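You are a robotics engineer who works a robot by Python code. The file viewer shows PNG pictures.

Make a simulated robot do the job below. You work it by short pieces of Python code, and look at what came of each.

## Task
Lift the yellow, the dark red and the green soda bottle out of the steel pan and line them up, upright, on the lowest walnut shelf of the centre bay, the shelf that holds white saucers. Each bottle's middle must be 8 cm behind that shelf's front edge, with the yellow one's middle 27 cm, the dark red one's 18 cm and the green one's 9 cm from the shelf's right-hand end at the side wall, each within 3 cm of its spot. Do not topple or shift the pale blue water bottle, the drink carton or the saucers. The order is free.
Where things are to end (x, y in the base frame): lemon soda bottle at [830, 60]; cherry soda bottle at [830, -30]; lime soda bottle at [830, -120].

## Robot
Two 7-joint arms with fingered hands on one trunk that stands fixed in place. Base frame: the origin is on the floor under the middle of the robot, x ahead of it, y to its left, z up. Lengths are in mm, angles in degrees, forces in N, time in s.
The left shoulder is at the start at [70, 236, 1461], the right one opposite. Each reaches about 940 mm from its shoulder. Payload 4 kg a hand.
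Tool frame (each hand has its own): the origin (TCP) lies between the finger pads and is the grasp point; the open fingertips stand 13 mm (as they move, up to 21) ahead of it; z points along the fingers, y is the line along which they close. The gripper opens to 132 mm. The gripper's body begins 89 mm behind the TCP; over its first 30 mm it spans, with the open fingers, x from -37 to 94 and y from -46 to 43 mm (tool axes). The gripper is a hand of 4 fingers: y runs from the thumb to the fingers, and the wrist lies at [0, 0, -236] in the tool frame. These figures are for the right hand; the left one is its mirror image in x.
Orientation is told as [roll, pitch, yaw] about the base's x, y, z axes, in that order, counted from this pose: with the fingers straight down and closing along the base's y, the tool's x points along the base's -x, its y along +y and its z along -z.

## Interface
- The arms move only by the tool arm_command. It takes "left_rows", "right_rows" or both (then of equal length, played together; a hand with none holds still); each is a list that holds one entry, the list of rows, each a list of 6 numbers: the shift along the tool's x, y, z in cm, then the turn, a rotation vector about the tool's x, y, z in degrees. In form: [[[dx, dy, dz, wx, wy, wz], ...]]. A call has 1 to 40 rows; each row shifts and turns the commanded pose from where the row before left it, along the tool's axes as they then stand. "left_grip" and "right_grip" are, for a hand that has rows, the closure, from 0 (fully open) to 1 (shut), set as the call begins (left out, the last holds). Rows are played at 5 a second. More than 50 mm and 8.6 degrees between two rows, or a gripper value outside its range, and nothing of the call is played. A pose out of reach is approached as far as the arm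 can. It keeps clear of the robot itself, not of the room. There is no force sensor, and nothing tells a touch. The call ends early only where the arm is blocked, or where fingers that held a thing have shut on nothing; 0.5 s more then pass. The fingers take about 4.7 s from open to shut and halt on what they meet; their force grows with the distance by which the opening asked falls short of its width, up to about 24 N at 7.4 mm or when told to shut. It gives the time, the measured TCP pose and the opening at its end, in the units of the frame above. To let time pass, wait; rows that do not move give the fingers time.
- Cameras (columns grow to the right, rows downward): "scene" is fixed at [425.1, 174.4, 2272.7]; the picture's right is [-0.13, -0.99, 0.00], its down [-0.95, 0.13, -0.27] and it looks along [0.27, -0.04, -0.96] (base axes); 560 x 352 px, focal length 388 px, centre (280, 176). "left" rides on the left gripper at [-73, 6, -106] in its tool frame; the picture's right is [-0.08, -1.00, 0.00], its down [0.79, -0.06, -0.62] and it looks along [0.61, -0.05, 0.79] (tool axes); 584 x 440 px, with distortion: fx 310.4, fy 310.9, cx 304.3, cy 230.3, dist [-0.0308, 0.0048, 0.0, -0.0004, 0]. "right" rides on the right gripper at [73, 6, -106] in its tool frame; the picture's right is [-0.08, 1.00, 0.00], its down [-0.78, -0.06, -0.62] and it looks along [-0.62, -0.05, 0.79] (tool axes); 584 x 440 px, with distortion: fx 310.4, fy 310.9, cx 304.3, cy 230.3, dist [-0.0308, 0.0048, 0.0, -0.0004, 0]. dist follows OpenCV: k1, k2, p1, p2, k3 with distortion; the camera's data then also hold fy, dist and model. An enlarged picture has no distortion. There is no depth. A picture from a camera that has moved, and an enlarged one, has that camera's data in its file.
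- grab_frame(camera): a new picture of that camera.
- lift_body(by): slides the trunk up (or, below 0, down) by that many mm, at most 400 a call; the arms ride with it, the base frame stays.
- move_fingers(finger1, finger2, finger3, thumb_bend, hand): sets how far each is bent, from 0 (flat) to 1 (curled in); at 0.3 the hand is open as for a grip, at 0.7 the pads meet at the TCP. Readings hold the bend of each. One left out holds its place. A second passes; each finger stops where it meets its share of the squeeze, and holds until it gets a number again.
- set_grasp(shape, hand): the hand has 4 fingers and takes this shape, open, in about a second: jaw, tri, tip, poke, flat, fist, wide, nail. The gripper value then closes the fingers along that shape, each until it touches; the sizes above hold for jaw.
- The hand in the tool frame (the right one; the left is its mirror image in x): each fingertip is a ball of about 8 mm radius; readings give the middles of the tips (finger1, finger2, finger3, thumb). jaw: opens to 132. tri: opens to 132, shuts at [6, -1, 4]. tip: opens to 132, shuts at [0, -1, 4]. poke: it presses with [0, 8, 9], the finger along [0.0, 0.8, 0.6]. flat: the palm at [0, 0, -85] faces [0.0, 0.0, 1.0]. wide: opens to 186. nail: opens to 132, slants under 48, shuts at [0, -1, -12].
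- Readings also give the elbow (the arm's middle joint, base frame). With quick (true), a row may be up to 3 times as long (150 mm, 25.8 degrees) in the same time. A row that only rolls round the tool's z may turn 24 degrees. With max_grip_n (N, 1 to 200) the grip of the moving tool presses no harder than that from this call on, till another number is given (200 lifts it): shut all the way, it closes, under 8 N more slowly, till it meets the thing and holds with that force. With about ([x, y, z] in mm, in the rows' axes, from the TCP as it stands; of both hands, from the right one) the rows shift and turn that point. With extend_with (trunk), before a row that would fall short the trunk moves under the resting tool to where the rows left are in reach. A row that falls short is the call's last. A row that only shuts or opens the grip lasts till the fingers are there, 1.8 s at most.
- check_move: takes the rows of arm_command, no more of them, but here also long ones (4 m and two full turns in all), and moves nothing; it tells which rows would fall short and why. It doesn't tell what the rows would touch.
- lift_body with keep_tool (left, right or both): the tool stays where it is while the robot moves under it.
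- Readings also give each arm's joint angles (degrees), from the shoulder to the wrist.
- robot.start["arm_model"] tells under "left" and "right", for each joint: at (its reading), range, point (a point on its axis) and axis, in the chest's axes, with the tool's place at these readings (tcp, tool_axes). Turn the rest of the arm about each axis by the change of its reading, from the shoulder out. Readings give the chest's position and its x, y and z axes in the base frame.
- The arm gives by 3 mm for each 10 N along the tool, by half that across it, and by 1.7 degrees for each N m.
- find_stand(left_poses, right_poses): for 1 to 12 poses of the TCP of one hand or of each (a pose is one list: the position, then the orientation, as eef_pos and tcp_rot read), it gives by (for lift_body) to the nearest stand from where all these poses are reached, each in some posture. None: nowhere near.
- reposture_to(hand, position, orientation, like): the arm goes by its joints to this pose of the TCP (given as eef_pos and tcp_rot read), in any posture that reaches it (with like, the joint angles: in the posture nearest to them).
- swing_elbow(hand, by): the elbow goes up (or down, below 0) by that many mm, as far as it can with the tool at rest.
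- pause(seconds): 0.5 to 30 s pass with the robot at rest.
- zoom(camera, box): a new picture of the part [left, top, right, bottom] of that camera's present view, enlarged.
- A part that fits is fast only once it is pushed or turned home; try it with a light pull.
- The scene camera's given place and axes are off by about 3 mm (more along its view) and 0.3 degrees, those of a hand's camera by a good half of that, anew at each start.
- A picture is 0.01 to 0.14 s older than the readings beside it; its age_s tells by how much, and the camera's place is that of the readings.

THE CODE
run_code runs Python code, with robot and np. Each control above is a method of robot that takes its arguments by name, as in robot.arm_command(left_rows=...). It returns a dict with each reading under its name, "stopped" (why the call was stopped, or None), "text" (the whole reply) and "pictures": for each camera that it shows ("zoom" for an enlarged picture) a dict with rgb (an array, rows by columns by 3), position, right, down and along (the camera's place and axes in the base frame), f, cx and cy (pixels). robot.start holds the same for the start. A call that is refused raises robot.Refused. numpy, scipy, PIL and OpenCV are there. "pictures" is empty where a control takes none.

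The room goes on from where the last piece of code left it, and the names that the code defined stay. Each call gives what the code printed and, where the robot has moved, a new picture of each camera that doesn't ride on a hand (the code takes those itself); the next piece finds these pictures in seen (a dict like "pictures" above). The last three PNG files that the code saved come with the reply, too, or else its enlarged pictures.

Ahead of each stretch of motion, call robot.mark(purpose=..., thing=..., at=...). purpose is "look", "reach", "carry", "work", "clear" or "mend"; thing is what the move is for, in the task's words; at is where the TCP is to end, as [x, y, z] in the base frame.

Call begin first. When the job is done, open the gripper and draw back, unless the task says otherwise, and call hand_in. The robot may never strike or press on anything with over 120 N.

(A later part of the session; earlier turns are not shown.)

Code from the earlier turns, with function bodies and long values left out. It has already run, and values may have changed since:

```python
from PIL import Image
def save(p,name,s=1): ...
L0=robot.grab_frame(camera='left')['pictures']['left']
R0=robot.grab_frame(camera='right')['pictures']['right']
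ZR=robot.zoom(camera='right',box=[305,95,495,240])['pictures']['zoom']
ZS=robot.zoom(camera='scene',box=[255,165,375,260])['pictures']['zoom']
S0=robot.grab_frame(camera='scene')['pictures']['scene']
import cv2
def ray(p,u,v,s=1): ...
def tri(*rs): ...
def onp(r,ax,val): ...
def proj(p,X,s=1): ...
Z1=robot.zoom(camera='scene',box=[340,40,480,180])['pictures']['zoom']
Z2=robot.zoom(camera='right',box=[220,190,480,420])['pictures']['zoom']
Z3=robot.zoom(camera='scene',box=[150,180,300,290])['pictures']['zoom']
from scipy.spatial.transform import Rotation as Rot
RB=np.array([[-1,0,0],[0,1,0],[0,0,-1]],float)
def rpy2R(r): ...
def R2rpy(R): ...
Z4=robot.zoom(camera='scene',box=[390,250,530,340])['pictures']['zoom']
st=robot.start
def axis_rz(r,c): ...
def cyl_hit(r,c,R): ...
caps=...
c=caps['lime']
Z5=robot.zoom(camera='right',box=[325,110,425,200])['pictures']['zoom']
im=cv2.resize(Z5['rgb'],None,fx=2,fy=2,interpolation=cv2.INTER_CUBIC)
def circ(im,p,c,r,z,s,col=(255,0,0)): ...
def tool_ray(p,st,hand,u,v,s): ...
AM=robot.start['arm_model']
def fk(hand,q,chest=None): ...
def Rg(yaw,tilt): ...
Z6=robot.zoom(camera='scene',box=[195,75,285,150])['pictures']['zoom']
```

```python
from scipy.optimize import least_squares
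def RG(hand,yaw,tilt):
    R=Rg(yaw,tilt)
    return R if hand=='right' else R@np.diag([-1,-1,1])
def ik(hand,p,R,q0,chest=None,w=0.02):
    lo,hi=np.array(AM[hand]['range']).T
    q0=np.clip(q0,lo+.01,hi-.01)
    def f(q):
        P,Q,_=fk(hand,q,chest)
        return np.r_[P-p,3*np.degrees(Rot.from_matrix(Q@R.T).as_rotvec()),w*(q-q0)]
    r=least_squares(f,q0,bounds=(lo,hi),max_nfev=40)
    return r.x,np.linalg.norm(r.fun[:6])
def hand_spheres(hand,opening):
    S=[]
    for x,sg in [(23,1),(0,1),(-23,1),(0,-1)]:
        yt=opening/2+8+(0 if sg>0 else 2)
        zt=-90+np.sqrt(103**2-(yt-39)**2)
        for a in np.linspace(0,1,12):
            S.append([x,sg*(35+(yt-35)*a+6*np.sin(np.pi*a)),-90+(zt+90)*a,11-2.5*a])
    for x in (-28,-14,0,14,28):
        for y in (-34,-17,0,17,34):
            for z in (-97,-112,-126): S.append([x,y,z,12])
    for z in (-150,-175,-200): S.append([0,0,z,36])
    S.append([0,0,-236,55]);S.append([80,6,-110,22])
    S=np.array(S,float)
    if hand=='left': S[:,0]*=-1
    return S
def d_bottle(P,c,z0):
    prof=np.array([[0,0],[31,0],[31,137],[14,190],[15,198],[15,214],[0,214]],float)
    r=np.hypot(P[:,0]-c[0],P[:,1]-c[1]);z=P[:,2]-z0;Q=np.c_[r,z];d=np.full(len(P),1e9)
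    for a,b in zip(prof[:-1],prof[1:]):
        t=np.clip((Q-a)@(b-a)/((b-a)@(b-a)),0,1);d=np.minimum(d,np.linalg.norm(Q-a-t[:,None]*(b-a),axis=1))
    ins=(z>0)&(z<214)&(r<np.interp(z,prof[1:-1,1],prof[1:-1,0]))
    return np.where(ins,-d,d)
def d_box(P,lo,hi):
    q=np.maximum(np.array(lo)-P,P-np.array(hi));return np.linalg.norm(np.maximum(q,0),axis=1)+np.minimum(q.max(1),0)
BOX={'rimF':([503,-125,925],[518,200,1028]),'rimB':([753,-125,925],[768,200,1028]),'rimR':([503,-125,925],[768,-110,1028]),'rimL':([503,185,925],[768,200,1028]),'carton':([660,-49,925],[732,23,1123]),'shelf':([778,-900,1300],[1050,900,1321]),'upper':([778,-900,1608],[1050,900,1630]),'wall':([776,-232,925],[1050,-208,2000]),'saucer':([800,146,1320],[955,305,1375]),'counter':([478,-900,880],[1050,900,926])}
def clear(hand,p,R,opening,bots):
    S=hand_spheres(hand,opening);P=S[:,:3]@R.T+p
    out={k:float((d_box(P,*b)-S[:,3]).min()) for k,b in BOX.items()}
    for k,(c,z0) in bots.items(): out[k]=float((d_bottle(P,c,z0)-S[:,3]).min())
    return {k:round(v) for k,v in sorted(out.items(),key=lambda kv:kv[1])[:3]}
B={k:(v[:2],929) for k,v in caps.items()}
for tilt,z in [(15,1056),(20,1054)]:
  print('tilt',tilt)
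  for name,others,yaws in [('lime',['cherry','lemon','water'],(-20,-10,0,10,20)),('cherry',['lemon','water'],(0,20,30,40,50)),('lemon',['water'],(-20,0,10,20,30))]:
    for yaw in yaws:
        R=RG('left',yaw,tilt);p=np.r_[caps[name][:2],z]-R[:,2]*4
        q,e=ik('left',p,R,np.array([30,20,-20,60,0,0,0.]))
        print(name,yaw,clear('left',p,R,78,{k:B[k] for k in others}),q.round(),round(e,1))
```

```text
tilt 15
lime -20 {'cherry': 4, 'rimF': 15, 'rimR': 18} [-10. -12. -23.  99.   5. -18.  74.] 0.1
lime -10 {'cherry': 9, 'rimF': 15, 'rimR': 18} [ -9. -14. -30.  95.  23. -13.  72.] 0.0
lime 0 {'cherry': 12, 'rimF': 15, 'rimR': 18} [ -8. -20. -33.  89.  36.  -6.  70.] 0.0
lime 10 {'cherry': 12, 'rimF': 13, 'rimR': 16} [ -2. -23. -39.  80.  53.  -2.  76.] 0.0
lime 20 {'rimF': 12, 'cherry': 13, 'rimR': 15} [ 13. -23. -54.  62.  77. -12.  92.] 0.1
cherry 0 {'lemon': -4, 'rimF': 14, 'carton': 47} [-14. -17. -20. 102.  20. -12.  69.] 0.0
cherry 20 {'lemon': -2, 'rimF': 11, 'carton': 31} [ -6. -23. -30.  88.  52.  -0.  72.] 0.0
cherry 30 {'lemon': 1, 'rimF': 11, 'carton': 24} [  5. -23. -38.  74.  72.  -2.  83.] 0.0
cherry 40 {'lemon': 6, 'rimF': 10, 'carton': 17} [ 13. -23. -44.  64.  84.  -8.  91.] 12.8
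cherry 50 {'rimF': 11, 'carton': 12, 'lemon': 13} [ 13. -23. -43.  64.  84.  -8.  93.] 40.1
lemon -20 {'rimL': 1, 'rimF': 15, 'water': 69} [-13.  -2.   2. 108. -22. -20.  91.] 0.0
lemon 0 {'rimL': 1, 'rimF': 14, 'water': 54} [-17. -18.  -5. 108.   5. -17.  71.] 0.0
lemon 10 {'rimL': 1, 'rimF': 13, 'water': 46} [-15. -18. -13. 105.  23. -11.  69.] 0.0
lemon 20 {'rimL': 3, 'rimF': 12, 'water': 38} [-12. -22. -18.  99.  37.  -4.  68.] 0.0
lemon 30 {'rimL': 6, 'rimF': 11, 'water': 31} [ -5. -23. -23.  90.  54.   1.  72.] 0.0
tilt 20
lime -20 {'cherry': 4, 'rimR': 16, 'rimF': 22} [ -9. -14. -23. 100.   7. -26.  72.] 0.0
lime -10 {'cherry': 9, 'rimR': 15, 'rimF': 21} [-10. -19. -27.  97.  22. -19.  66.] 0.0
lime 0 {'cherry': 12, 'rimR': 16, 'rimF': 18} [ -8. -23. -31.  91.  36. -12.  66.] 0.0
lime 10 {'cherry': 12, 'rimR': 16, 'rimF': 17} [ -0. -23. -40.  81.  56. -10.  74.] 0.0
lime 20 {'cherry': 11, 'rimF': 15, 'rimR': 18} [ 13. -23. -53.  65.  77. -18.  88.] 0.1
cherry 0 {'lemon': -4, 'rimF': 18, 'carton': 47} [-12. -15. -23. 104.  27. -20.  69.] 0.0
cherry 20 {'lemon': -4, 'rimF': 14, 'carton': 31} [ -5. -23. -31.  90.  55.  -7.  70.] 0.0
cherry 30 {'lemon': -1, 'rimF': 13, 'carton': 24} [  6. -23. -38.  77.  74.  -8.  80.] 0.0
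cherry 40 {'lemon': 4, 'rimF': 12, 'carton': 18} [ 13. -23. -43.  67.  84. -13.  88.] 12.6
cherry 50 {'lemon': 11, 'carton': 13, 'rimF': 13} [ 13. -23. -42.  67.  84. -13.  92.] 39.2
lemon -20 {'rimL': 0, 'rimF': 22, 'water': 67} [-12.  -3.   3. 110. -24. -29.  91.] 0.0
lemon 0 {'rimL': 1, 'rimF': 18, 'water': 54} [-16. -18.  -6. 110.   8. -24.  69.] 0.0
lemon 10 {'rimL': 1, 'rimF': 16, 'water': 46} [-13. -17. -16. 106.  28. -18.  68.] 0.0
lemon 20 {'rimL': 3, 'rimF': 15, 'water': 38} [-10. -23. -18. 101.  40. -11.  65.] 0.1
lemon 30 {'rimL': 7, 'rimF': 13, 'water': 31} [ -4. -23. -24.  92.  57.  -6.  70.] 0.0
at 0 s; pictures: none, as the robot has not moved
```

```python
tilt=15
SP={'lemon':np.array([845,62.]),'cherry':np.array([845,-30.]),'lime':np.array([845,-122.])}
for hand,seq in [('left',['lemon','cherry','lime']),('right',['lime','cherry','lemon'])]:
  print(hand);sg=-1 if hand=='left' else 1
  for i,name in enumerate(seq):
    for yaw in (0,15,30,45):
        R=RG(hand,sg*yaw,tilt);p=np.r_[caps[name][:2],1064 if i==0 else 1056]-R[:,2]*4
        q,e=ik(hand,p,R,np.array([10,20,-20,80,0,0,80.]))
        print(' pick',name,sg*yaw,clear(hand,p,R,78,{k:B[k] for k in seq[i+1:]+['water']}),q.round(),round(e,1))
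    for yaw in (-10,0,10,20):
        R=RG(hand,sg*yaw,tilt);p=np.r_[SP[name],1321+127]-R[:,2]*4
        q,e=ik(hand,p,R,np.array([60,20,-20,60,0,0,80.]))
        print(' place',name,sg*yaw,clear(hand,p,R,72,{k:(SP[k],1321) for k in seq[:i]}),q.round(),round(e,1))
```

```text
left
 pick lemon 0 {'cherry': -5, 'rimL': 6, 'rimF': 22} [-13.   0. -21. 109.  22. -20.  83.] 0.0
 pick lemon -15 {'cherry': -5, 'rimL': 8, 'rimF': 23} [-11.  13. -17. 110.   2. -21.  99.] 0.0
 pick lemon -30 {'cherry': 1, 'rimL': 9, 'rimF': 23} [ -7.  25. -15. 107. -16. -13. 113.] 0.0
 pick lemon -45 {'rimL': 10, 'cherry': 12, 'rimF': 23} [  2.  34. -16. 100. -30.   0. 119.] 0.0
 place lemon 10 {'upper': 36, 'saucer': 54, 'shelf': 94} [ 62.  -6. -39.  72.  50. -63.  86.] 0.0
 place lemon 0 {'upper': 36, 'saucer': 54, 'shelf': 94} [ 56.  -5. -28.  81.  29. -63.  89.] 0.0
 place lemon -10 {'upper': 35, 'saucer': 55, 'shelf': 94} [ 52.  -6. -14.  85.   3. -62.  96.] 0.0
 place lemon -20 {'upper': 33, 'saucer': 55, 'shelf': 94} [ 54.  -3.  -5.  82. -28. -58. 113.] 0.0
 pick cherry 0 {'lime': 10, 'rimF': 14, 'carton': 47} [-11.  -9. -28. 101.  30. -14.  76.] 0.0
 pick cherry -15 {'lime': 11, 'rimF': 15, 'water': 38} [ -9.   4. -25. 106.  11. -20.  89.] 0.0
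 pick cherry -30 {'rimF': 15, 'lime': 17, 'water': 29} [ -5.  16. -22. 105. -10. -18. 104.] 0.0
 pick cherry -45 {'rimF': 15, 'water': 24, 'lime': 27} [  3.  25. -22. 100. -27.  -8. 114.] 0.0
 place cherry 10 {'lemon': 8, 'upper': 36, 'shelf': 94} [ 68. -15. -46.  57.  51. -61.  94.] 0.0
 place cherry 0 {'lemon': 7, 'upper': 36, 'shelf': 94} [ 62. -10. -38.  69.  35. -61.  95.] 0.0
 place cherry -10 {'lemon': 4, 'upper': 35, 'shelf': 94} [ 56. -11. -25.  76.  17. -59.  94.] 0.0
 place cherry -20 {'lemon': 0, 'upper': 33, 'shelf': 94} [ 55. -11. -14.  78.  -8. -57. 101.] 0.0
 pick lime 0 {'rimF': 15, 'rimR': 18, 'carton': 39} [ -5. -17. -37.  89.  40.  -8.  73.] 0.0
 pick lime -15 {'rimF': 15, 'rimR': 18, 'carton': 28} [ -6.  -7. -33.  97.  20. -17.  79.] 0.0
 pick lime -30 {'rimF': 15, 'carton': 18, 'rimR': 19} [ -2.   4. -30.  99.  -1. -21.  92.] 0.0
 pick lime -45 {'carton': 10, 'rimF': 15, 'rimR': 22} [  6.  13. -28.  96. -21. -15. 105.] 0.0
 place lime 10 {'cherry': 8, 'wall': 23, 'upper': 36} [ 79. -23. -57.  38.  33. -64. 124.] 0.2
 place lime 0 {'cherry': 7, 'wall': 29, 'upper': 36} [ 70. -19. -46.  52.  33. -58. 107.] 0.0
 place lime -10 {'cherry': 4, 'wall': 31, 'upper': 35} [ 64. -16. -36.  62.  20. -56. 103.] 0.1
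 place lime -20 {'cherry': 0, 'wall': 31, 'upper': 33} [ 60. -16. -24.  67.   4. -53. 101.] 0.0
right
 pick lime 0 {'rimR': 6, 'cherry': 10, 'rimF': 22} [-10.  -8. -28. 103.  30. -16.  76.] 0.0
 pick lime 15 {'rimR': 8, 'cherry': 10, 'rimF': 23} [ -9.   5. -25. 107.  10. -22.  89.] 0.0
 pick lime 30 {'rimR': 9, 'cherry': 16, 'rimF': 23} [ -4.  17. -21. 106. -11. -19. 105.] 0.0
 pick lime 45 {'rimR': 10, 'rimF': 23, 'carton': 25} [  4.  26. -21. 101. -27.  -8. 115.] 0.0
 place lime -10 {'wall': 32, 'upper': 36, 'shelf': 94} [ 58.  -2. -32.  79.  46. -63.  81.] 0.0
 place lime 0 {'wall': 30, 'upper': 36, 'shelf': 94} [ 53.  -1. -20.  86.  19. -64.  91.] 0.0
 place lime 10 {'wall': 22, 'upper': 35, 'shelf': 94} [ 51.  -3.  -6.  87. -10. -63. 101.] 0.0
 place lime 20 {'wall': 10, 'upper': 33, 'shelf': 94} [ 54.   1.   2.  83. -40. -57. 118.] 0.0
 pick cherry 0 {'lemon': -5, 'rimF': 14, 'carton': 41} [ -6. -17. -36.  90.  39.  -8.  73.] 0.0
 pick cherry 15 {'lemon': -5, 'rimF': 15, 'carton': 29} [ -7.  -7. -32.  98.  19. -18.  79.] 0.0
 pick cherry 30 {'lemon': 2, 'rimF': 15, 'carton': 19} [ -2.   5. -29. 100.  -1. -21.  93.] 0.0
 pick cherry 45 {'carton': 12, 'lemon': 13, 'rimF': 15} [  5.  14. -27.  97. -22. -15. 106.] 0.0
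 place cherry -10 {'lime': 8, 'upper': 36, 'shelf': 94} [ 64.  -8. -42.  68.  51. -63.  89.] 0.0
 place cherry 0 {'lime': 7, 'upper': 36, 'shelf': 94} [ 57.  -7. -31.  77.  33. -62.  88.] 0.0
 place cherry 10 {'lime': 4, 'upper': 35, 'shelf': 94} [ 53.  -8. -18.  82.   9. -61.  94.] 0.0
 place cherry 20 {'lime': 0, 'upper': 33, 'shelf': 94} [ 53.  -9.  -5.  82. -18. -59. 102.] 0.0
 pick lemon 0 {'rimF': 14, 'rimL': 18, 'water': 49} [  4. -21. -49.  74.  53.  -8.  82.] 0.0
 pick lemon 15 {'rimF': 15, 'rimL': 18, 'water': 37} [ -3. -16. -37.  87.  26. -13.  74.] 0.0
 pick lemon 30 {'rimF': 15, 'rimL': 19, 'water': 28} [  0.  -5. -35.  92.   6. -20.  85.] 0.0
 pick lemon 45 {'rimF': 15, 'rimL': 22, 'water': 23} [  7.   3. -32.  91. -16. -18.  98.] 0.0
 place lemon -10 {'cherry': 8, 'upper': 36, 'saucer': 73} [ 72. -18. -50.  51.  47. -62. 102.] 0.1
 place lemon 0 {'cherry': 7, 'upper': 36, 'saucer': 72} [ 65. -14. -41.  64.  36. -60.  98.] 0.0
 place lemon 10 {'cherry': 4, 'upper': 35, 'saucer': 71} [ 58. -14. -28.  72.  21. -57.  93.] 0.0
 place lemon 20 {'cherry': 0, 'upper': 33, 'saucer': 72} [ 56. -13. -17.  74.  -3. -56.  99.] 0.0
at 0 s; pictures: none, as the robot has not moved
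```

```python
np.set_printoptions(suppress=True,linewidth=160)
q0=np.array(st['right_joint angles'])
Rpre=RG('right',22,15)
for ppre in ([500,-95,1130],[490,-98,1180]):
    ppre=np.array(ppre,float)
    q1,e=ik('right',ppre,Rpre,np.array([0,25,-25,110,0,-20,100.]));print(q1.round(),e)
    for a in np.linspace(0,1,11):
        P,R,pts=fk('right',q0+(q1-q0)*a)
        print(round(a,1),P.round(),R[:,2].round(2),pts[3].round(),pts[5].round(),clear('right',P,R,132,B))
```

```text
[-20.  26. -25. 131.   8. -28. 102.] 0.00414314973017537
0.0 [ 382. -143. 1526.] [ 0.  0. -1.] [ 164. -351. 1778.] [ 381. -143. 1762.] {'wall': 345, 'upper': 356, 'lime': 408}
0.1 [ 406.  -85. 1437.] [-0.1   0.05 -0.99] [ 256. -350. 1734.] [ 429.  -97. 1672.] {'upper': 297, 'wall': 310, 'lime': 331}
0.2 [ 394.  -10. 1361.] [-0.22  0.21 -0.95] [ 330. -349. 1665.] [ 445.  -58. 1586.] {'lime': 243, 'cherry': 267, 'upper': 279}
0.3 [ 357.   71. 1317.] [-0.35  0.42 -0.84] [ 379. -350. 1576.] [ 439.  -29. 1515.] {'cherry': 228, 'lime': 238, 'lemon': 251}
0.4 [ 321.  143. 1315.] [-0.44  0.66 -0.61] [ 399. -351. 1476.] [ 425.  -13. 1459.] {'lemon': 262, 'cherry': 263, 'rimF': 271}
0.5 [ 311.  193. 1345.] [-0.42  0.86 -0.3 ] [ 387. -353. 1376.] [ 409.   -9. 1416.] {'cherry': 271, 'lime': 272, 'lemon': 272}
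0.6 [ 342.  209. 1379.] [-0.23  0.97  0.01] [ 345. -356. 1284.] [ 397.  -21. 1377.] {'lime': 246, 'cherry': 250, 'lemon': 267}
0.7 [ 406.  185. 1386.] [0.09 0.97 0.21] [ 276. -360. 1209.] [ 386.  -45. 1336.] {'lime': 221, 'cherry': 233, 'lemon': 245}
0.8 [ 477.  121. 1342.] [0.46 0.86 0.23] [ 188. -364. 1159.] [ 368.  -82. 1288.] {'cherry': 191, 'lime': 199, 'lemon': 209}
0.9 [ 518.   24. 1249.] [0.77 0.64 0.05] [  88. -369. 1140.] [ 337. -128. 1238.] {'lime': 92, 'cherry': 110, 'lemon': 137}
1.0 [ 500.  -95. 1130.] [ 0.9   0.36 -0.26] [ -12. -374. 1152.] [ 288. -181. 1191.] {'rimR': 78, 'rimF': 79, 'lime': 97}
[-20.  27. -24. 139.   7. -36. 102.] 0.005632318142814343
0.0 [ 382. -143. 1526.] [ 0.  0. -1.] [ 164. -351. 1778.] [ 381. -143. 1762.] {'wall': 345, 'upper': 356, 'lime': 408}
0.1 [ 405.  -87. 1434.] [-0.09  0.04 -1.  ] [ 256. -350. 1734.] [ 426.  -97. 1670.] {'upper': 299, 'wall': 313, 'lime': 330}
0.2 [ 391.  -12. 1356.] [-0.2   0.19 -0.96] [ 330. -351. 1665.] [ 437.  -58. 1583.] {'lime': 241, 'cherry': 266, 'upper': 287}
0.3 [ 351.   69. 1312.] [-0.32  0.42 -0.85] [ 379. -352. 1576.] [ 427.  -30. 1513.] {'cherry': 230, 'lime': 238, 'lemon': 254}
0.4 [ 310.  142. 1313.] [-0.41  0.66 -0.63] [ 398. -354. 1477.] [ 407.  -14. 1461.] {'lemon': 269, 'cherry': 270, 'rimF': 274}
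0.5 [ 295.  191. 1348.] [-0.39  0.86 -0.32] [ 386. -357. 1377.] [ 388.  -13. 1424.] {'cherry': 287, 'lemon': 289, 'lime': 289}
0.6 [ 323.  205. 1391.] [-0.21  0.98 -0.01] [ 344. -360. 1285.] [ 374.  -26. 1392.] {'lime': 271, 'cherry': 276, 'lemon': 290}
0.7 [ 386.  179. 1406.] [0.1  0.97 0.2 ] [ 276. -364. 1211.] [ 362.  -51. 1359.] {'lime': 254, 'cherry': 267, 'lemon': 275}
0.8 [ 458.  113. 1372.] [0.47 0.85 0.22] [ 188. -369. 1162.] [ 346.  -88. 1320.] {'cherry': 229, 'lime': 236, 'lemon': 245}
0.9 [ 502.   17. 1289.] [0.77 0.64 0.04] [  90. -375. 1143.] [ 320. -134. 1279.] {'lime': 136, 'cherry': 153, 'lemon': 176}
1.0 [ 490.  -98. 1180.] [ 0.9   0.36 -0.26] [ -10. -381. 1155.] [ 278. -184. 1241.] {'lime': 114, 'rimR': 126, 'rimF': 126}
at 0 s; pictures: none, as the robot has not moved
```

```python
def rows_from(p0,R0,poses):
    rows=[];p=np.array(p0,float);R=R0
    for P,Q in poses:
        rows.append([float(v) for v in np.r_[R.T@(np.array(P)-p)/10,np.degrees(Rot.from_matrix(R.T@Q).as_rotvec())]]);p=np.array(P,float);R=Q
    return rows
def line(p0,R0,p1,R1,step=35,astep=7,n=None):
    p0=np.array(p0,float);p1=np.array(p1,float);w=Rot.from_matrix(R0.T@R1).as_rotvec()
    if n is None: n=int(max(1,np.ceil(np.linalg.norm(p1-p0)/step),np.ceil(np.degrees(np.linalg.norm(w))/astep)))
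    return [(p0+(p1-p0)*k/n,R0@Rot.from_rotvec(w*k/n).as_matrix()) for k in range(1,n+1)]
p0=np.array(st['right_eef_pos']);Rs=rpy2R(st['right_tcp_rot'])
ppre=np.array([505,-92,1115.])
path=line(p0,Rs,ppre,Rpre)
print(len(path))
print(robot.check_move(right_rows=[rows_from(p0,Rs,path)])['text'])
q=q0.copy()
for P,R in path:
    q,e=ik('right',P,R,q);pts=fk('right',q)[2]
    print(P.round(),R[:,2].round(2),q.round(),round(e,1),pts[3].round(),pts[5].round(),clear('right',P,R,132,B))
pg=np.r_[caps['lime'][:2],1064]
full=path+[(pg,Rpre),(pg+[0,0,250],Rpre),([700,-122,1470],RG('right',0,15)),([845,-122,1470],RG('right',0,15))]
print(robot.check_move(right_rows=[rows_from(p0,Rs,full)])['text'])
```

```text
24
every row is in reach
right fingertips at the last pose, as now bent (base frame): [[542.0, -157.0, 1138.0], [537.0, -160.0, 1115.0], [531.0, -162.0, 1093.0], [480.0, -22.0, 1115.0]]
[ 390. -140. 1506.] [-0.01  0.07 -1.  ] [ 162.   29. -118.  109.  -80.   63.   77.] 0.0 [ 184. -380. 1759.] [ 393. -158. 1742.] {'wall': 331, 'upper': 343, 'lime': 388}
[ 395. -138. 1489.] [-0.02  0.15 -0.99] [ 158.   34. -116.  111.  -76.   60.   87.] 0.0 [ 196. -407. 1738.] [ 399. -173. 1723.] {'wall': 323, 'upper': 335, 'lime': 372}
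[ 400. -136. 1472.] [-0.01  0.22 -0.98] [ 154.   39. -114.  114.  -72.   56.   96.] 0.0 [ 206. -432. 1717.] [ 403. -188. 1703.] {'wall': 318, 'upper': 326, 'lime': 356}
[ 405. -134. 1455.] [-0.    0.29 -0.96] [ 151.   44. -112.  117.  -69.   53.  104.] 0.0 [ 211. -454. 1694.] [ 406. -202. 1681.] {'wall': 315, 'upper': 320, 'lime': 339}
[ 410. -132. 1438.] [ 0.01  0.35 -0.94] [ 148.   48. -111.  120.  -65.   49.  112.] 0.0 [ 214. -474. 1672.] [ 407. -216. 1659.] {'wall': 314, 'upper': 317, 'lime': 323}
[ 415. -130. 1421.] [ 0.04  0.42 -0.91] [ 145.   52. -111.  123.  -61.   44.  118.] 0.0 [ 214. -492. 1649.] [ 407. -229. 1636.] {'lime': 307, 'wall': 314, 'upper': 316}
[ 420. -128. 1404.] [ 0.07  0.48 -0.88] [ 142.   56. -111.  126.  -58.   40.  124.] 0.0 [ 212. -508. 1627.] [ 405. -240. 1611.] {'lime': 290, 'shelf': 303, 'wall': 306}
[ 425. -126. 1387.] [ 0.1   0.53 -0.84] [ 140.   60. -112.  129.  -54.   35.  129.] 0.0 [ 208. -522. 1606.] [ 401. -251. 1586.] {'lime': 274, 'shelf': 290, 'wall': 297}
[ 430. -124. 1370.] [ 0.14  0.58 -0.8 ] [ 137.   64. -113.  131.  -51.   30.  134.] 0.0 [ 203. -534. 1585.] [ 397. -260. 1560.] {'lime': 257, 'shelf': 278, 'cherry': 286}
[ 435. -121. 1353.] [ 0.19  0.62 -0.76] [ 134.   67. -114.  134.  -47.   24.  137.] 0.0 [ 196. -544. 1566.] [ 391. -268. 1533.] {'lime': 240, 'shelf': 267, 'cherry': 273}
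[ 440. -119. 1336.] [ 0.24  0.65 -0.72] [ 131.   70. -115.  136.  -44.   18.  141.] 0.0 [ 190. -552. 1548.] [ 385. -273. 1506.] {'lime': 223, 'shelf': 258, 'cherry': 261}
[ 445. -117. 1319.] [ 0.29  0.68 -0.68] [ 128.   72. -117.  138.  -39.   12.  143.] 0.0 [ 183. -559. 1531.] [ 377. -277. 1479.] {'lime': 207, 'cherry': 249, 'shelf': 250}
[ 450. -115. 1302.] [ 0.34  0.69 -0.63] [ 124.   75. -119.  139.  -35.    6.  144.] 0.0 [ 177. -564. 1515.] [ 369. -279. 1452.] {'lime': 190, 'cherry': 237, 'carton': 244}
[ 455. -113. 1285.] [ 0.4   0.7  -0.59] [ 120.   76. -121.  141.  -29.   -0.  145.] 0.0 [ 173. -567. 1502.] [ 361. -279. 1424.] {'lime': 174, 'cherry': 227, 'carton': 229}
[ 460. -111. 1268.] [ 0.46  0.7  -0.54] [ 115.   77. -124.  141.  -23.   -7.  145.] 0.0 [ 171. -569. 1490.] [ 352. -277. 1396.] {'lime': 159, 'carton': 214, 'rimF': 218}
[ 465. -109. 1251.] [ 0.51  0.7  -0.5 ] [ 110.   77. -126.  142.  -15.  -13.  144.] 0.0 [ 174. -569. 1479.] [ 343. -273. 1369.] {'lime': 144, 'carton': 201, 'rimF': 202}
[ 470. -107. 1234.] [ 0.57  0.68 -0.46] [ 104.   76. -128.  142.   -5.  -18.  142.] 0.0 [ 180. -567. 1469.] [ 335. -267. 1342.] {'lime': 130, 'rimF': 186, 'carton': 189}
[ 475. -105. 1217.] [ 0.63  0.66 -0.42] [  97.   74. -130.  141.    6.  -23.  139.] 0.0 [ 193. -562. 1456.] [ 327. -259. 1316.] {'lime': 118, 'rimF': 170, 'rimR': 177}
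[ 480. -102. 1200.] [ 0.68  0.62 -0.38] [  89.   70. -131.  140.   18.  -27.  136.] 0.0 [ 209. -555. 1440.] [ 319. -250. 1291.] {'lime': 109, 'rimF': 155, 'rimR': 164}
[ 485. -100. 1183.] [ 0.73  0.58 -0.35] [  81.   66. -131.  138.   30.  -30.  132.] 0.0 [ 228. -544. 1417.] [ 312. -238. 1266.] {'lime': 102, 'rimF': 139, 'rimR': 146}
[ 490.  -98. 1166.] [ 0.78  0.54 -0.32] [  74.   61. -130.  135.   42.  -33.  129.] 0.0 [ 245. -529. 1390.] [ 305. -225. 1242.] {'lime': 96, 'rimF': 124, 'rimR': 126}
[ 495.  -96. 1149.] [ 0.82  0.48 -0.3 ] [  67.   56. -128.  132.   53.  -35.  127.] 0.0 [ 258. -511. 1360.] [ 300. -210. 1219.] {'lime': 91, 'rimR': 105, 'rimF': 106}
[ 500.  -94. 1132.] [ 0.86  0.42 -0.27] [  60.   51. -126.  129.   62.  -36.  126.] 0.0 [ 267. -491. 1328.] [ 296. -195. 1197.] {'rimR': 84, 'rimF': 86, 'lime': 89}
[ 505.  -92. 1115.] [ 0.9   0.36 -0.26] [  55.   46. -123.  125.   70.  -38.  125.] 0.0 [ 271. -470. 1298.] [ 293. -178. 1176.] {'rimR': 64, 'rimF': 65, 'lime': 88}
every row is in reach
right fingertips at the last pose, as now bent (base frame): [[854.0, -196.0, 1493.0], [848.0, -196.0, 1471.0], [843.0, -196.0, 1449.0], [847.0, -47.0, 1471.0]]
at 0 s; pictures: scene
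```

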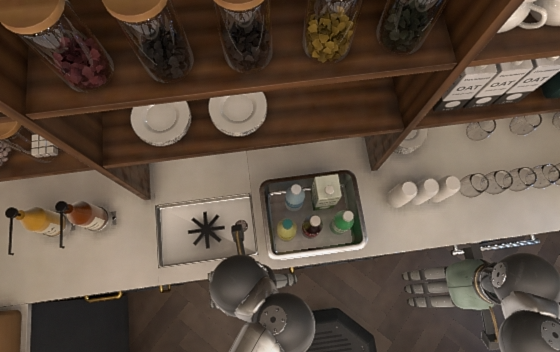

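```python
robot.mark(purpose='reach',thing='green soda bottle',at=[594,-56,1064])
CUR=[p0,Rs]
def go(path,grip=None,**kw):
    global last
    a=dict(right_rows=[rows_from(CUR[0],CUR[1],path)],**kw)
    if grip is not None: a['right_grip']=float(grip)
    r=robot.arm_command(**a);last=r
    CUR[0],CUR[1]=np.array(path[-1][0],float),path[-1][1]
    print('stopped',r['stopped'],'t',r['time'],'cmd',CUR[0].round(1),'meas',r['right_eef_pos'],'rot err',np.degrees(Rot.from_matrix(rpy2R(r['right_tcp_rot'])@CUR[1].T).as_rotvec()).round(1))
    print({k:r[k] for k in ('right_width','right_bend','right_fingertips','right_joint angles','right_elbow','chest position','left_eef_pos') if k in r})
    return r
r=go(path,grip=0.39)
print(r['text'])
R1=robot.grab_frame(camera='right')['pictures']['right'];save(R1,'r.png',2)
```

```text
stopped None t 6.0 cmd [ 505.  -92. 1115.] meas [505.7, -91.6, 1117.0] rot err [-0.1  0.1  0.3]
{'right_width': 79.5, 'right_bend': [0.46, 0.46, 0.46, 0.46], 'right_fingertips': [[21.9, 48.1, 4.4], [-0.3, 48.7, 4.8], [-22.9, 47.7, 4.9], [-0.8, -49.7, 3.2]], 'right_joint angles': [51.2, 48.4, -118.4, 126.3, 66.9, -36.7, 123.5], 'right_elbow': [255.2, -476.2, 1291.7], 'chest position': [4.3, -1.0, 1459.3], 'left_eef_pos': [431.4, 222.4, 1522.8]}
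time: 6.0
left_eef_pos: [431.4, 222.4, 1522.8]
left_tcp_rot: [0.0, 0.1, 0.0]
left_width: 131.8
left_shape: jaw
left_bend: [0.3, 0.3, 0.3, 0.3]
left_fingertips: [[-23.6, 73.1, 5.3], [-0.2, 73.5, 5.0], [23.2, 74.3, 4.6], [0.5, -76.1, 4.8]]
left_joint angles: [168.8, 22.8, -138.6, 99.3, -84.0, 65.4, -132.9]
left_elbow: [157.5, 351.4, 1777.1]
right_eef_pos: [505.7, -91.6, 1117.0]
right_tcp_rot: [0.1, 74.9, -157.6]
right_width: 79.5
right_shape: jaw
right_bend: [0.46, 0.46, 0.46, 0.46]
right_fingertips: [[21.9, 48.1, 4.4], [-0.3, 48.7, 4.8], [-22.9, 47.7, 4.9], [-0.8, -49.7, 3.2]]
right_joint angles: [51.2, 48.4, -118.4, 126.3, 66.9, -36.7, 123.5]
right_elbow: [255.2, -476.2, 1291.7]
right joints allow a turn about the tool's z of: [50.0, -300.0]
trunk travel left (down, up): [-940.0, 0.0]
chest position: [4.3, -1.0, 1459.3]
chest axes: [[1.0, 0.0, -0.0025], [0.0, 1.0, 0.0002], [0.0025, -0.0002, 1.0]]
at 6 s; pictures: scene, r.png
```

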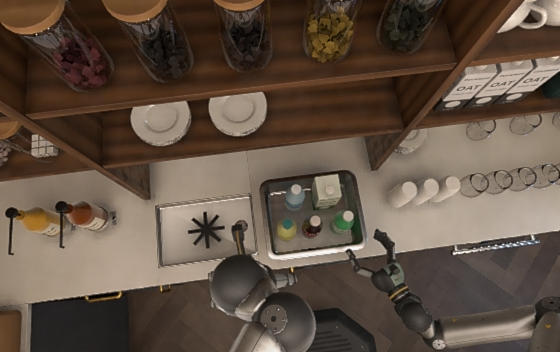

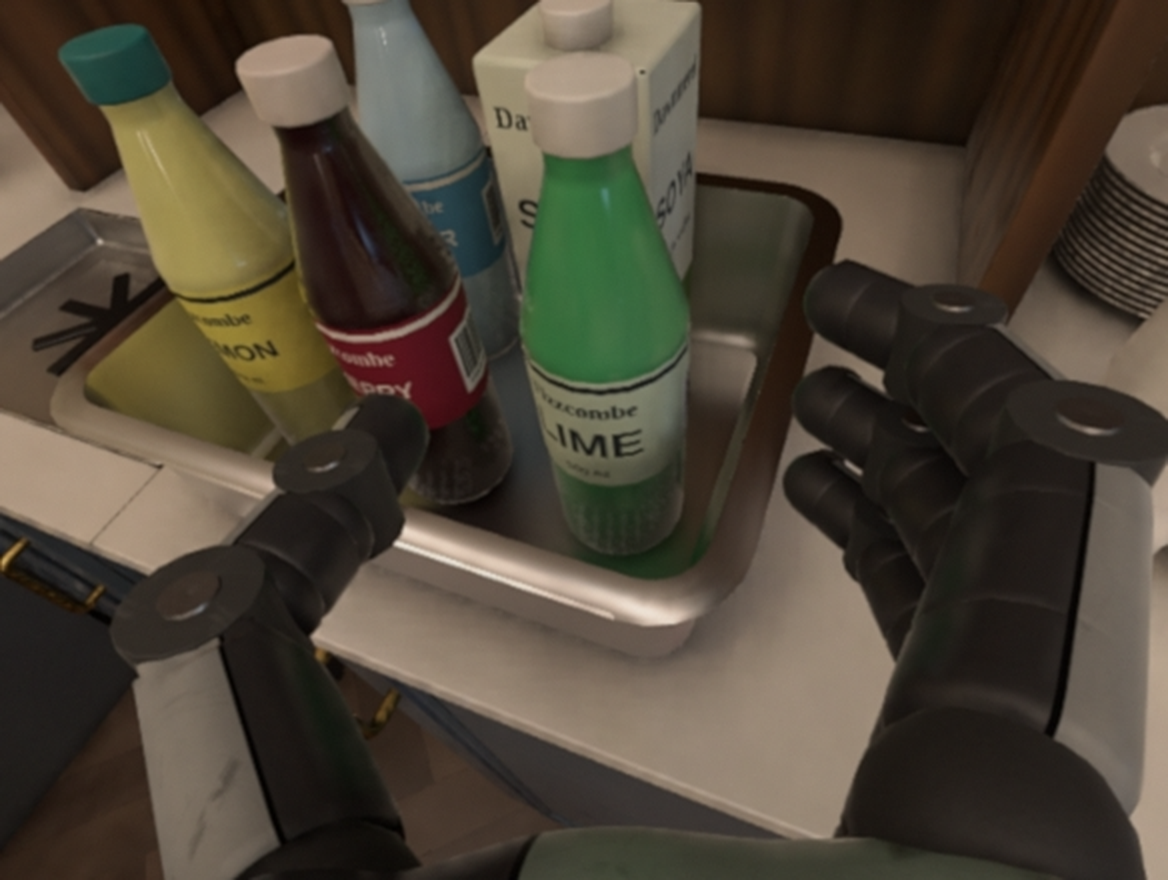

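```python
for uv,x in [((1087,415),33.5),((952,300),32.5),((190,592),11),((325,456),10)]:
    print(uv,onp(tool_ray(R1,last,'right',*uv,2),0,x))
for n,a,b,c in [('lime',(347,553),(806,377),(580,75)),('cherry',(686,525),(563,413),(285,57)),('lemon',(975,508),(356,437),(103,46)),('cartonFR',(347,690),(756,232),(642,71)),('cartonFL',(563,678),(588,250),(474,60))]:
    print(n,tri(ray(ZR,*a,2),ray(R1,*c,2)),tri(ray(ZR,*a,2),ray(ZS,*b,2),ray(R1,*c,2)))
print('sink corner',tri(ray(R0,718,156,1.5),ray(R1,160,466,2)),tri(ray(R0,718,156,1.5),ray(Z3,774,478,2),ray(R1,160,466,2)))
print('back corner',tri(ray(Z2,387,329,2),ray(R1,966,146,2)))
print('left divider foot',tri(ray(Z3,83,125,2),ray(R1,84,191,2)))
im=cv2.resize(R1['rgb'],None,fx=2,fy=2,interpolation=cv2.INTER_CUBIC)
for n in ('lime','cherry','lemon'):
    for r_,z in [(15,1143),(15,1127),(31,1058),(31,1000),(30,929)]: circ(im,R1,caps[n],r_,z,2)
def seg(im,p,a,b,s,col=(0,255,255)):
    for t in np.linspace(0,1,60):
        u,v=proj(p,np.array(a)*(1-t)+np.array(b)*t,s)
        if abs(u)<5000 and abs(v)<5000: cv2.circle(im,(int(round(u)),int(round(v))),1,col,-1)
seg(im,R1,[518,-110,1028],[518,185,1028],2);seg(im,R1,[518,-110,1028],[753,-110,1028],2);seg(im,R1,[503,-125,1028],[768,-125,1028],2)
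seg(im,R1,[778,-209,926],[778,-209,1200],2);seg(im,R1,[778,-231,926],[778,-231,1200],2)
seg(im,R1,[750,-210,926],[750,-210,1200],2,(255,255,0))
Image.fromarray(im).save('o.png')
Z7=robot.zoom(camera='scene',box=[320,195,440,300])['pictures']['zoom'];save(Z7,'z7.png',2)
```

```text
(1087, 415) [ 33.5  54.9 -49.5]
(952, 300) [ 32.5  54.5 -16.4]
(190, 592) [ 11.  -60.2 -48.2]
(325, 456) [ 10.  -52.4 -15.7]
lime (array([ 593. ,  -53.5, 1149.6]), [2.0, 2.0]) (array([ 594. ,  -51.7, 1148. ]), [3.3, 2.6, 1.0])
cherry (array([ 590.6,   43.7, 1149.9]), [1.9, 1.9]) (array([ 592.2,   46.4, 1148. ]), [3.2, 2.0, 1.4])
lemon (array([ 591.5,  126.2, 1149.4]), [2.1, 2.1]) (array([ 593.1,  129. , 1147.7]), [3.0, 1.4, 1.9])
cartonFR (array([ 658.5,  -47.2, 1125.1]), [2.1, 2.1]) (array([ 659. ,  -46.1, 1124.2]), [3.1, 1.9, 1.3])
cartonFL (array([ 659.4,   22.2, 1124.3]), [2.0, 2.0]) (array([ 660.6,   23.6, 1123.1]), [2.7, 1.3, 1.5])
sink corner (array([532.9, 227.5, 937.6]), [1.8, 1.8]) (array([534.6, 232.8, 932. ]), [2.9, 1.3, 2.0])
back corner (array([1049.7, -208.3,  927.8]), [1.5, 1.5])
left divider foot (array([773.7, 589.5, 933.3]), [0.6, 0.6])
at 6 s; pictures: o.png, z7.png
```

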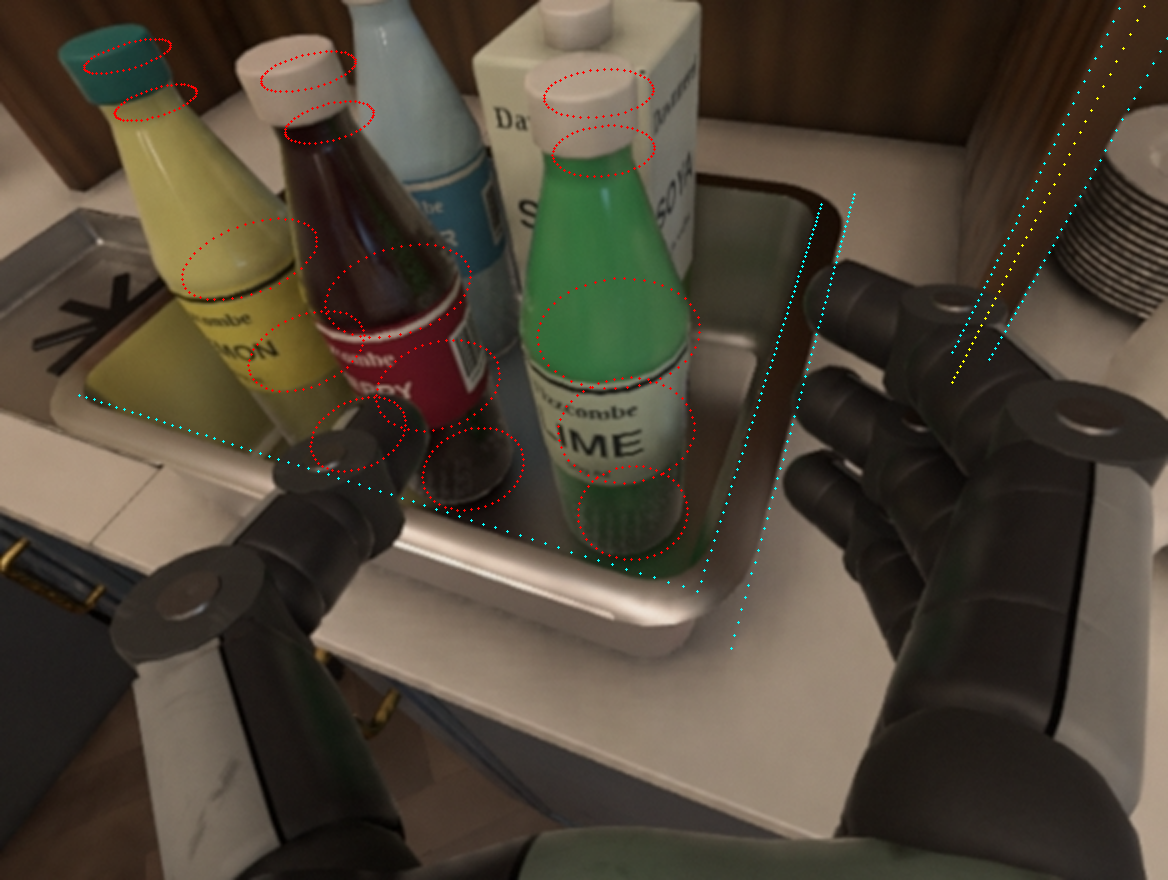

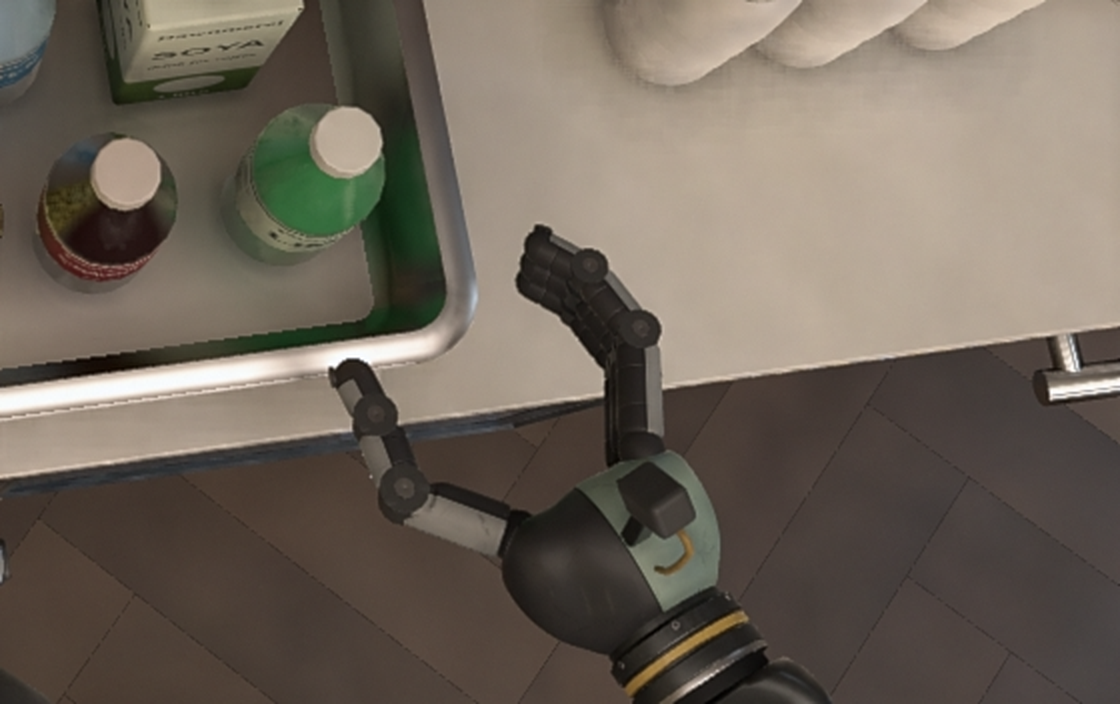

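```python
caps={'lime':np.array([593,-53,1149.]),'cherry':np.array([591.3,45,1149.]),'lemon':np.array([592,127.5,1149.]),'water':np.array([694,87,1149.])}
B={k:(v[:2],933) for k,v in caps.items()}
BOX.update({'rimF':([500,-123,925],[516,200,1033]),'rimB':([750,-123,925],[766,200,1033]),'rimR':([500,-123,925],[766,-106,1033]),'rimL':([500,183,925],[766,200,1033]),'carton':([658,-48,925],[730,24,1126]),'shelf':([774,-900,1300],[1050,900,1327]),'upper':([774,-900,1610],[1050,900,1635]),'wall':([773,-232,925],[1050,-206,2000])})
def hand_spheres(hand,opening):
    S=[]
    for x,sg in [(23,1),(0,1),(-23,1),(0,-1)]:
        yt=opening/2+8.3+(0 if sg>0 else 1.6);d=yt-(48 if sg>0 else 49.7)
        J=np.array([[30,-88,11],[55+min(d,0)*.2,-49.5,10.5],[54.5+d*.6,-16.4,9],[yt,4.7,8]]) if sg>0 else np.array([[30,-88,12],[60+min(d,0)*.2,-48,11.5],[52.5+d*.8,-15.7,10],[yt,3.5,9]])
        for a,b in zip(J[:-1],J[1:]):
            for t in np.linspace(0,1,6):
                y,z,r=a*(1-t)+b*t;S.append([x,sg*y,z,r])
    for x in (-28,-14,0,14,28):
        for y in (-34,-17,0,17,34):
            for z in (-97,-112,-126): S.append([x,y,z,12])
    for z in (-150,-175,-200): S.append([0,0,z,38])
    S.append([0,0,-236,55]);S.append([80,6,-110,22])
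    return np.array(S,float)
c=caps['lime']
for uv in [(542,160),(632,155),(535,220),(657,225),(524,280),(680,280),(520,320),(690,320),(526,360),(689,360),(540,420),(687,420),(562,505),(684,500)]: print(uv,axis_rz(ray(R1,*uv,2),c))
print(cyl_hit(ray(R1,615,556,2),c,31),cyl_hit(ray(R1,455,505,2),caps['cherry'],31))
for yaw in (15,22,30):
    R=RG('right',yaw,15);p=np.r_[caps['lime'][:2],1068]-R[:,2]*0
    print(yaw,clear('right',p,R,80,{k:B[k] for k in ('cherry','lemon','water')}))
for yaw in (35,40,45,50):
    R=RG('right',yaw,15);p=np.r_[caps['cherry'][:2],1068]-R[:,2]*0
    print(yaw,clear('right',p,R,80,{k:B[k] for k in ('lemon','water')}))
for yaw in (0,-10,-15):
    R=RG('right',yaw,15);p=np.r_[SP['cherry'],1327+135]
    print(yaw,clear('right',p,R,76,{k:(SP[k],1327) for k in ('lime',)}))
```

```text
(542, 160) (14.9, 1128.4)
(632, 155) (11.2, 1126.8)
(535, 220) (20.0, 1110.4)
(657, 225) (18.1, 1104.1)
(524, 280) (27.3, 1090.2)
(680, 280) (25.7, 1083.6)
(520, 320) (31.6, 1074.8)
(690, 320) (29.6, 1066.6)
(526, 360) (32.9, 1056.1)
(689, 360) (29.8, 1046.8)
(540, 420) (33.3, 1021.7)
(687, 420) (29.9, 1011.2)
(562, 505) (32.8, 955.6)
(684, 500) (30.1, 948.3)
[562.5 -58.3 941.6] [562.4  33.7 943.2]
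15 {'rimR': 5, 'cherry': 10, 'rimF': 21}
22 {'rimR': 5, 'cherry': 12, 'rimF': 21}
30 {'rimR': 6, 'cherry': 17, 'rimF': 21}
35 {'lemon': 8, 'rimF': 21, 'carton': 22}
40 {'lemon': 12, 'carton': 20, 'rimF': 21}
45 {'lemon': 16, 'carton': 17, 'rimF': 21}
50 {'carton': 15, 'lemon': 20, 'rimF': 21}
0 {'lime': 2, 'upper': 23, 'shelf': 104}
-10 {'lime': 6, 'upper': 23, 'shelf': 104}
-15 {'lime': 8, 'upper': 22, 'shelf': 104}
at 6 s; pictures: none, as the robot has not moved
```

```python
caps['lime'][:2]=[592.5,-51.8]
Rl=RG('right',25,15);pg=np.array([592.3,-52.0,1066])
path=line(*CUR,pg,Rl,step=20)
for P,R in path: print(clear('right',P+[.5,.3,2],R,79.5,B))
r=go(path)
R2=robot.grab_frame(camera='right')['pictures']['right'];save(R2,'r.png',1.5)
Z7=robot.zoom(camera='scene',box=[300,190,400,280])['pictures']['zoom'];save(Z7,'z7.png',2)
```

```text
{'rimR': 45, 'rimF': 49, 'lime': 58}
{'rimR': 36, 'lime': 44, 'rimF': 46}
{'rimR': 28, 'lime': 30, 'rimF': 42}
{'lime': 19, 'rimR': 20, 'rimF': 37}
{'lime': 11, 'rimR': 12, 'cherry': 25}
{'rimR': 6, 'lime': 9, 'cherry': 13}
stopped None t 7.8 cmd [ 592.3  -52.  1066. ] meas [590.4, -51.3, 1068.5] rot err [-0.1 -0.4 -0.1]
{'right_width': 79.5, 'right_bend': [0.46, 0.46, 0.46, 0.46], 'right_fingertips': [[21.9, 48.1, 4.4], [-0.3, 48.7, 4.8], [-22.9, 47.7, 4.9], [-0.8, -49.7, 3.2]], 'right_joint angles': [55.8, 39.3, -115.3, 105.8, 50.1, -35.3, 144.3], 'right_elbow': [301.7, -433.4, 1287.7], 'chest position': [4.7, -1.1, 1460.9], 'left_eef_pos': [430.8, 222.5, 1522.9]}
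at 8 s; pictures: scene, r.png, z7.png
```

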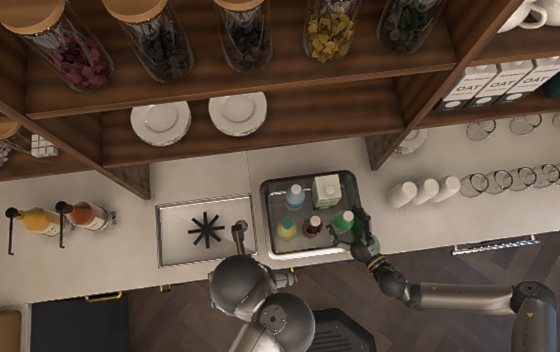

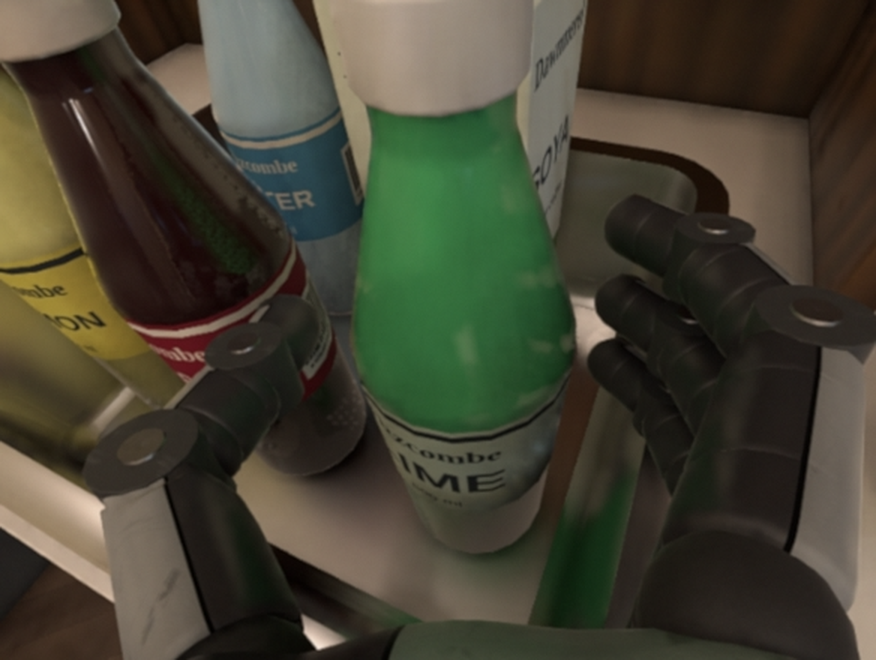

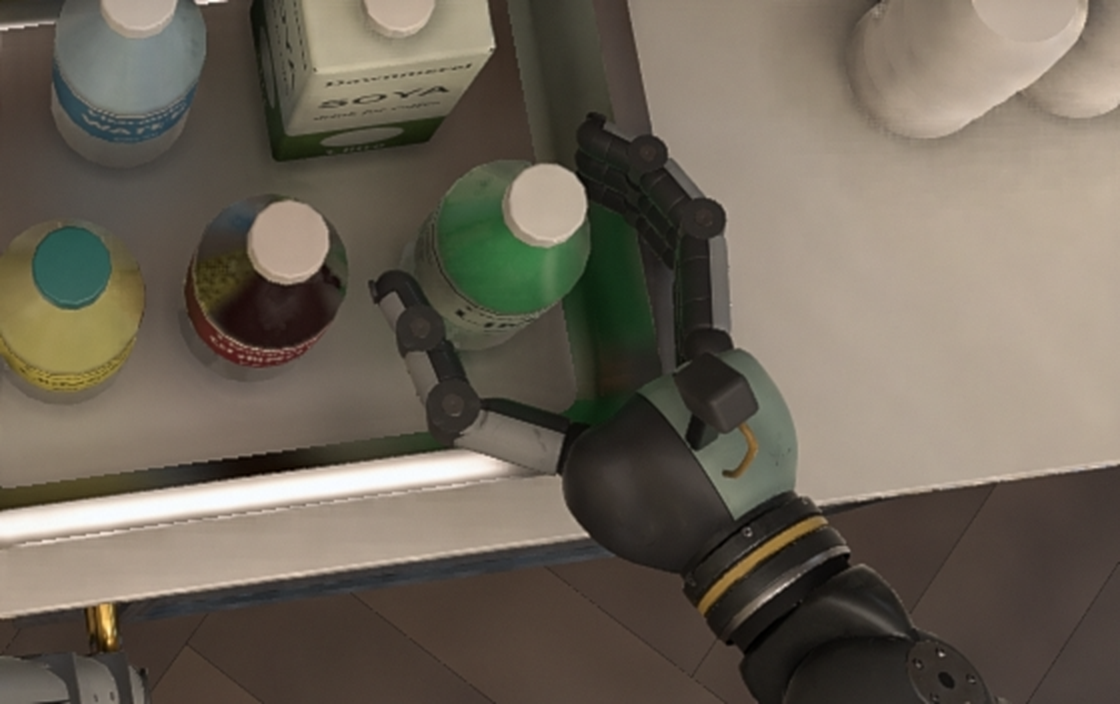

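```python
pg2=pg+Rl[:,2]*3
r=go([(pg2,Rl)]*5,grip=1.0)
R3=robot.grab_frame(camera='right')['pictures']['right'];save(R3,'r.png',1.5)
Z7=robot.zoom(camera='scene',box=[300,190,400,280])['pictures']['zoom'];save(Z7,'z7.png',2)
```

```text
stopped None t 9.3 cmd [ 594.9  -50.8 1065.2] meas [595.2, -50.7, 1068.9] rot err [-0.3 -0.2 -0.1]
{'right_width': 54.7, 'right_bend': [0.56, 0.53, 0.52, 0.53], 'right_fingertips': [[23.7, 31.4, 5.0], [-0.3, 36.2, 4.5], [-23.7, 37.5, 6.0], [-0.1, -37.0, 3.5]], 'right_joint angles': [55.8, 39.1, -115.0, 105.3, 49.6, -35.3, 144.7], 'right_elbow': [298.9, -435.2, 1290.7], 'chest position': [5.2, -1.3, 1460.9], 'left_eef_pos': [431.5, 222.3, 1522.7]}
at 9 s; pictures: scene, r.png, z7.png
```

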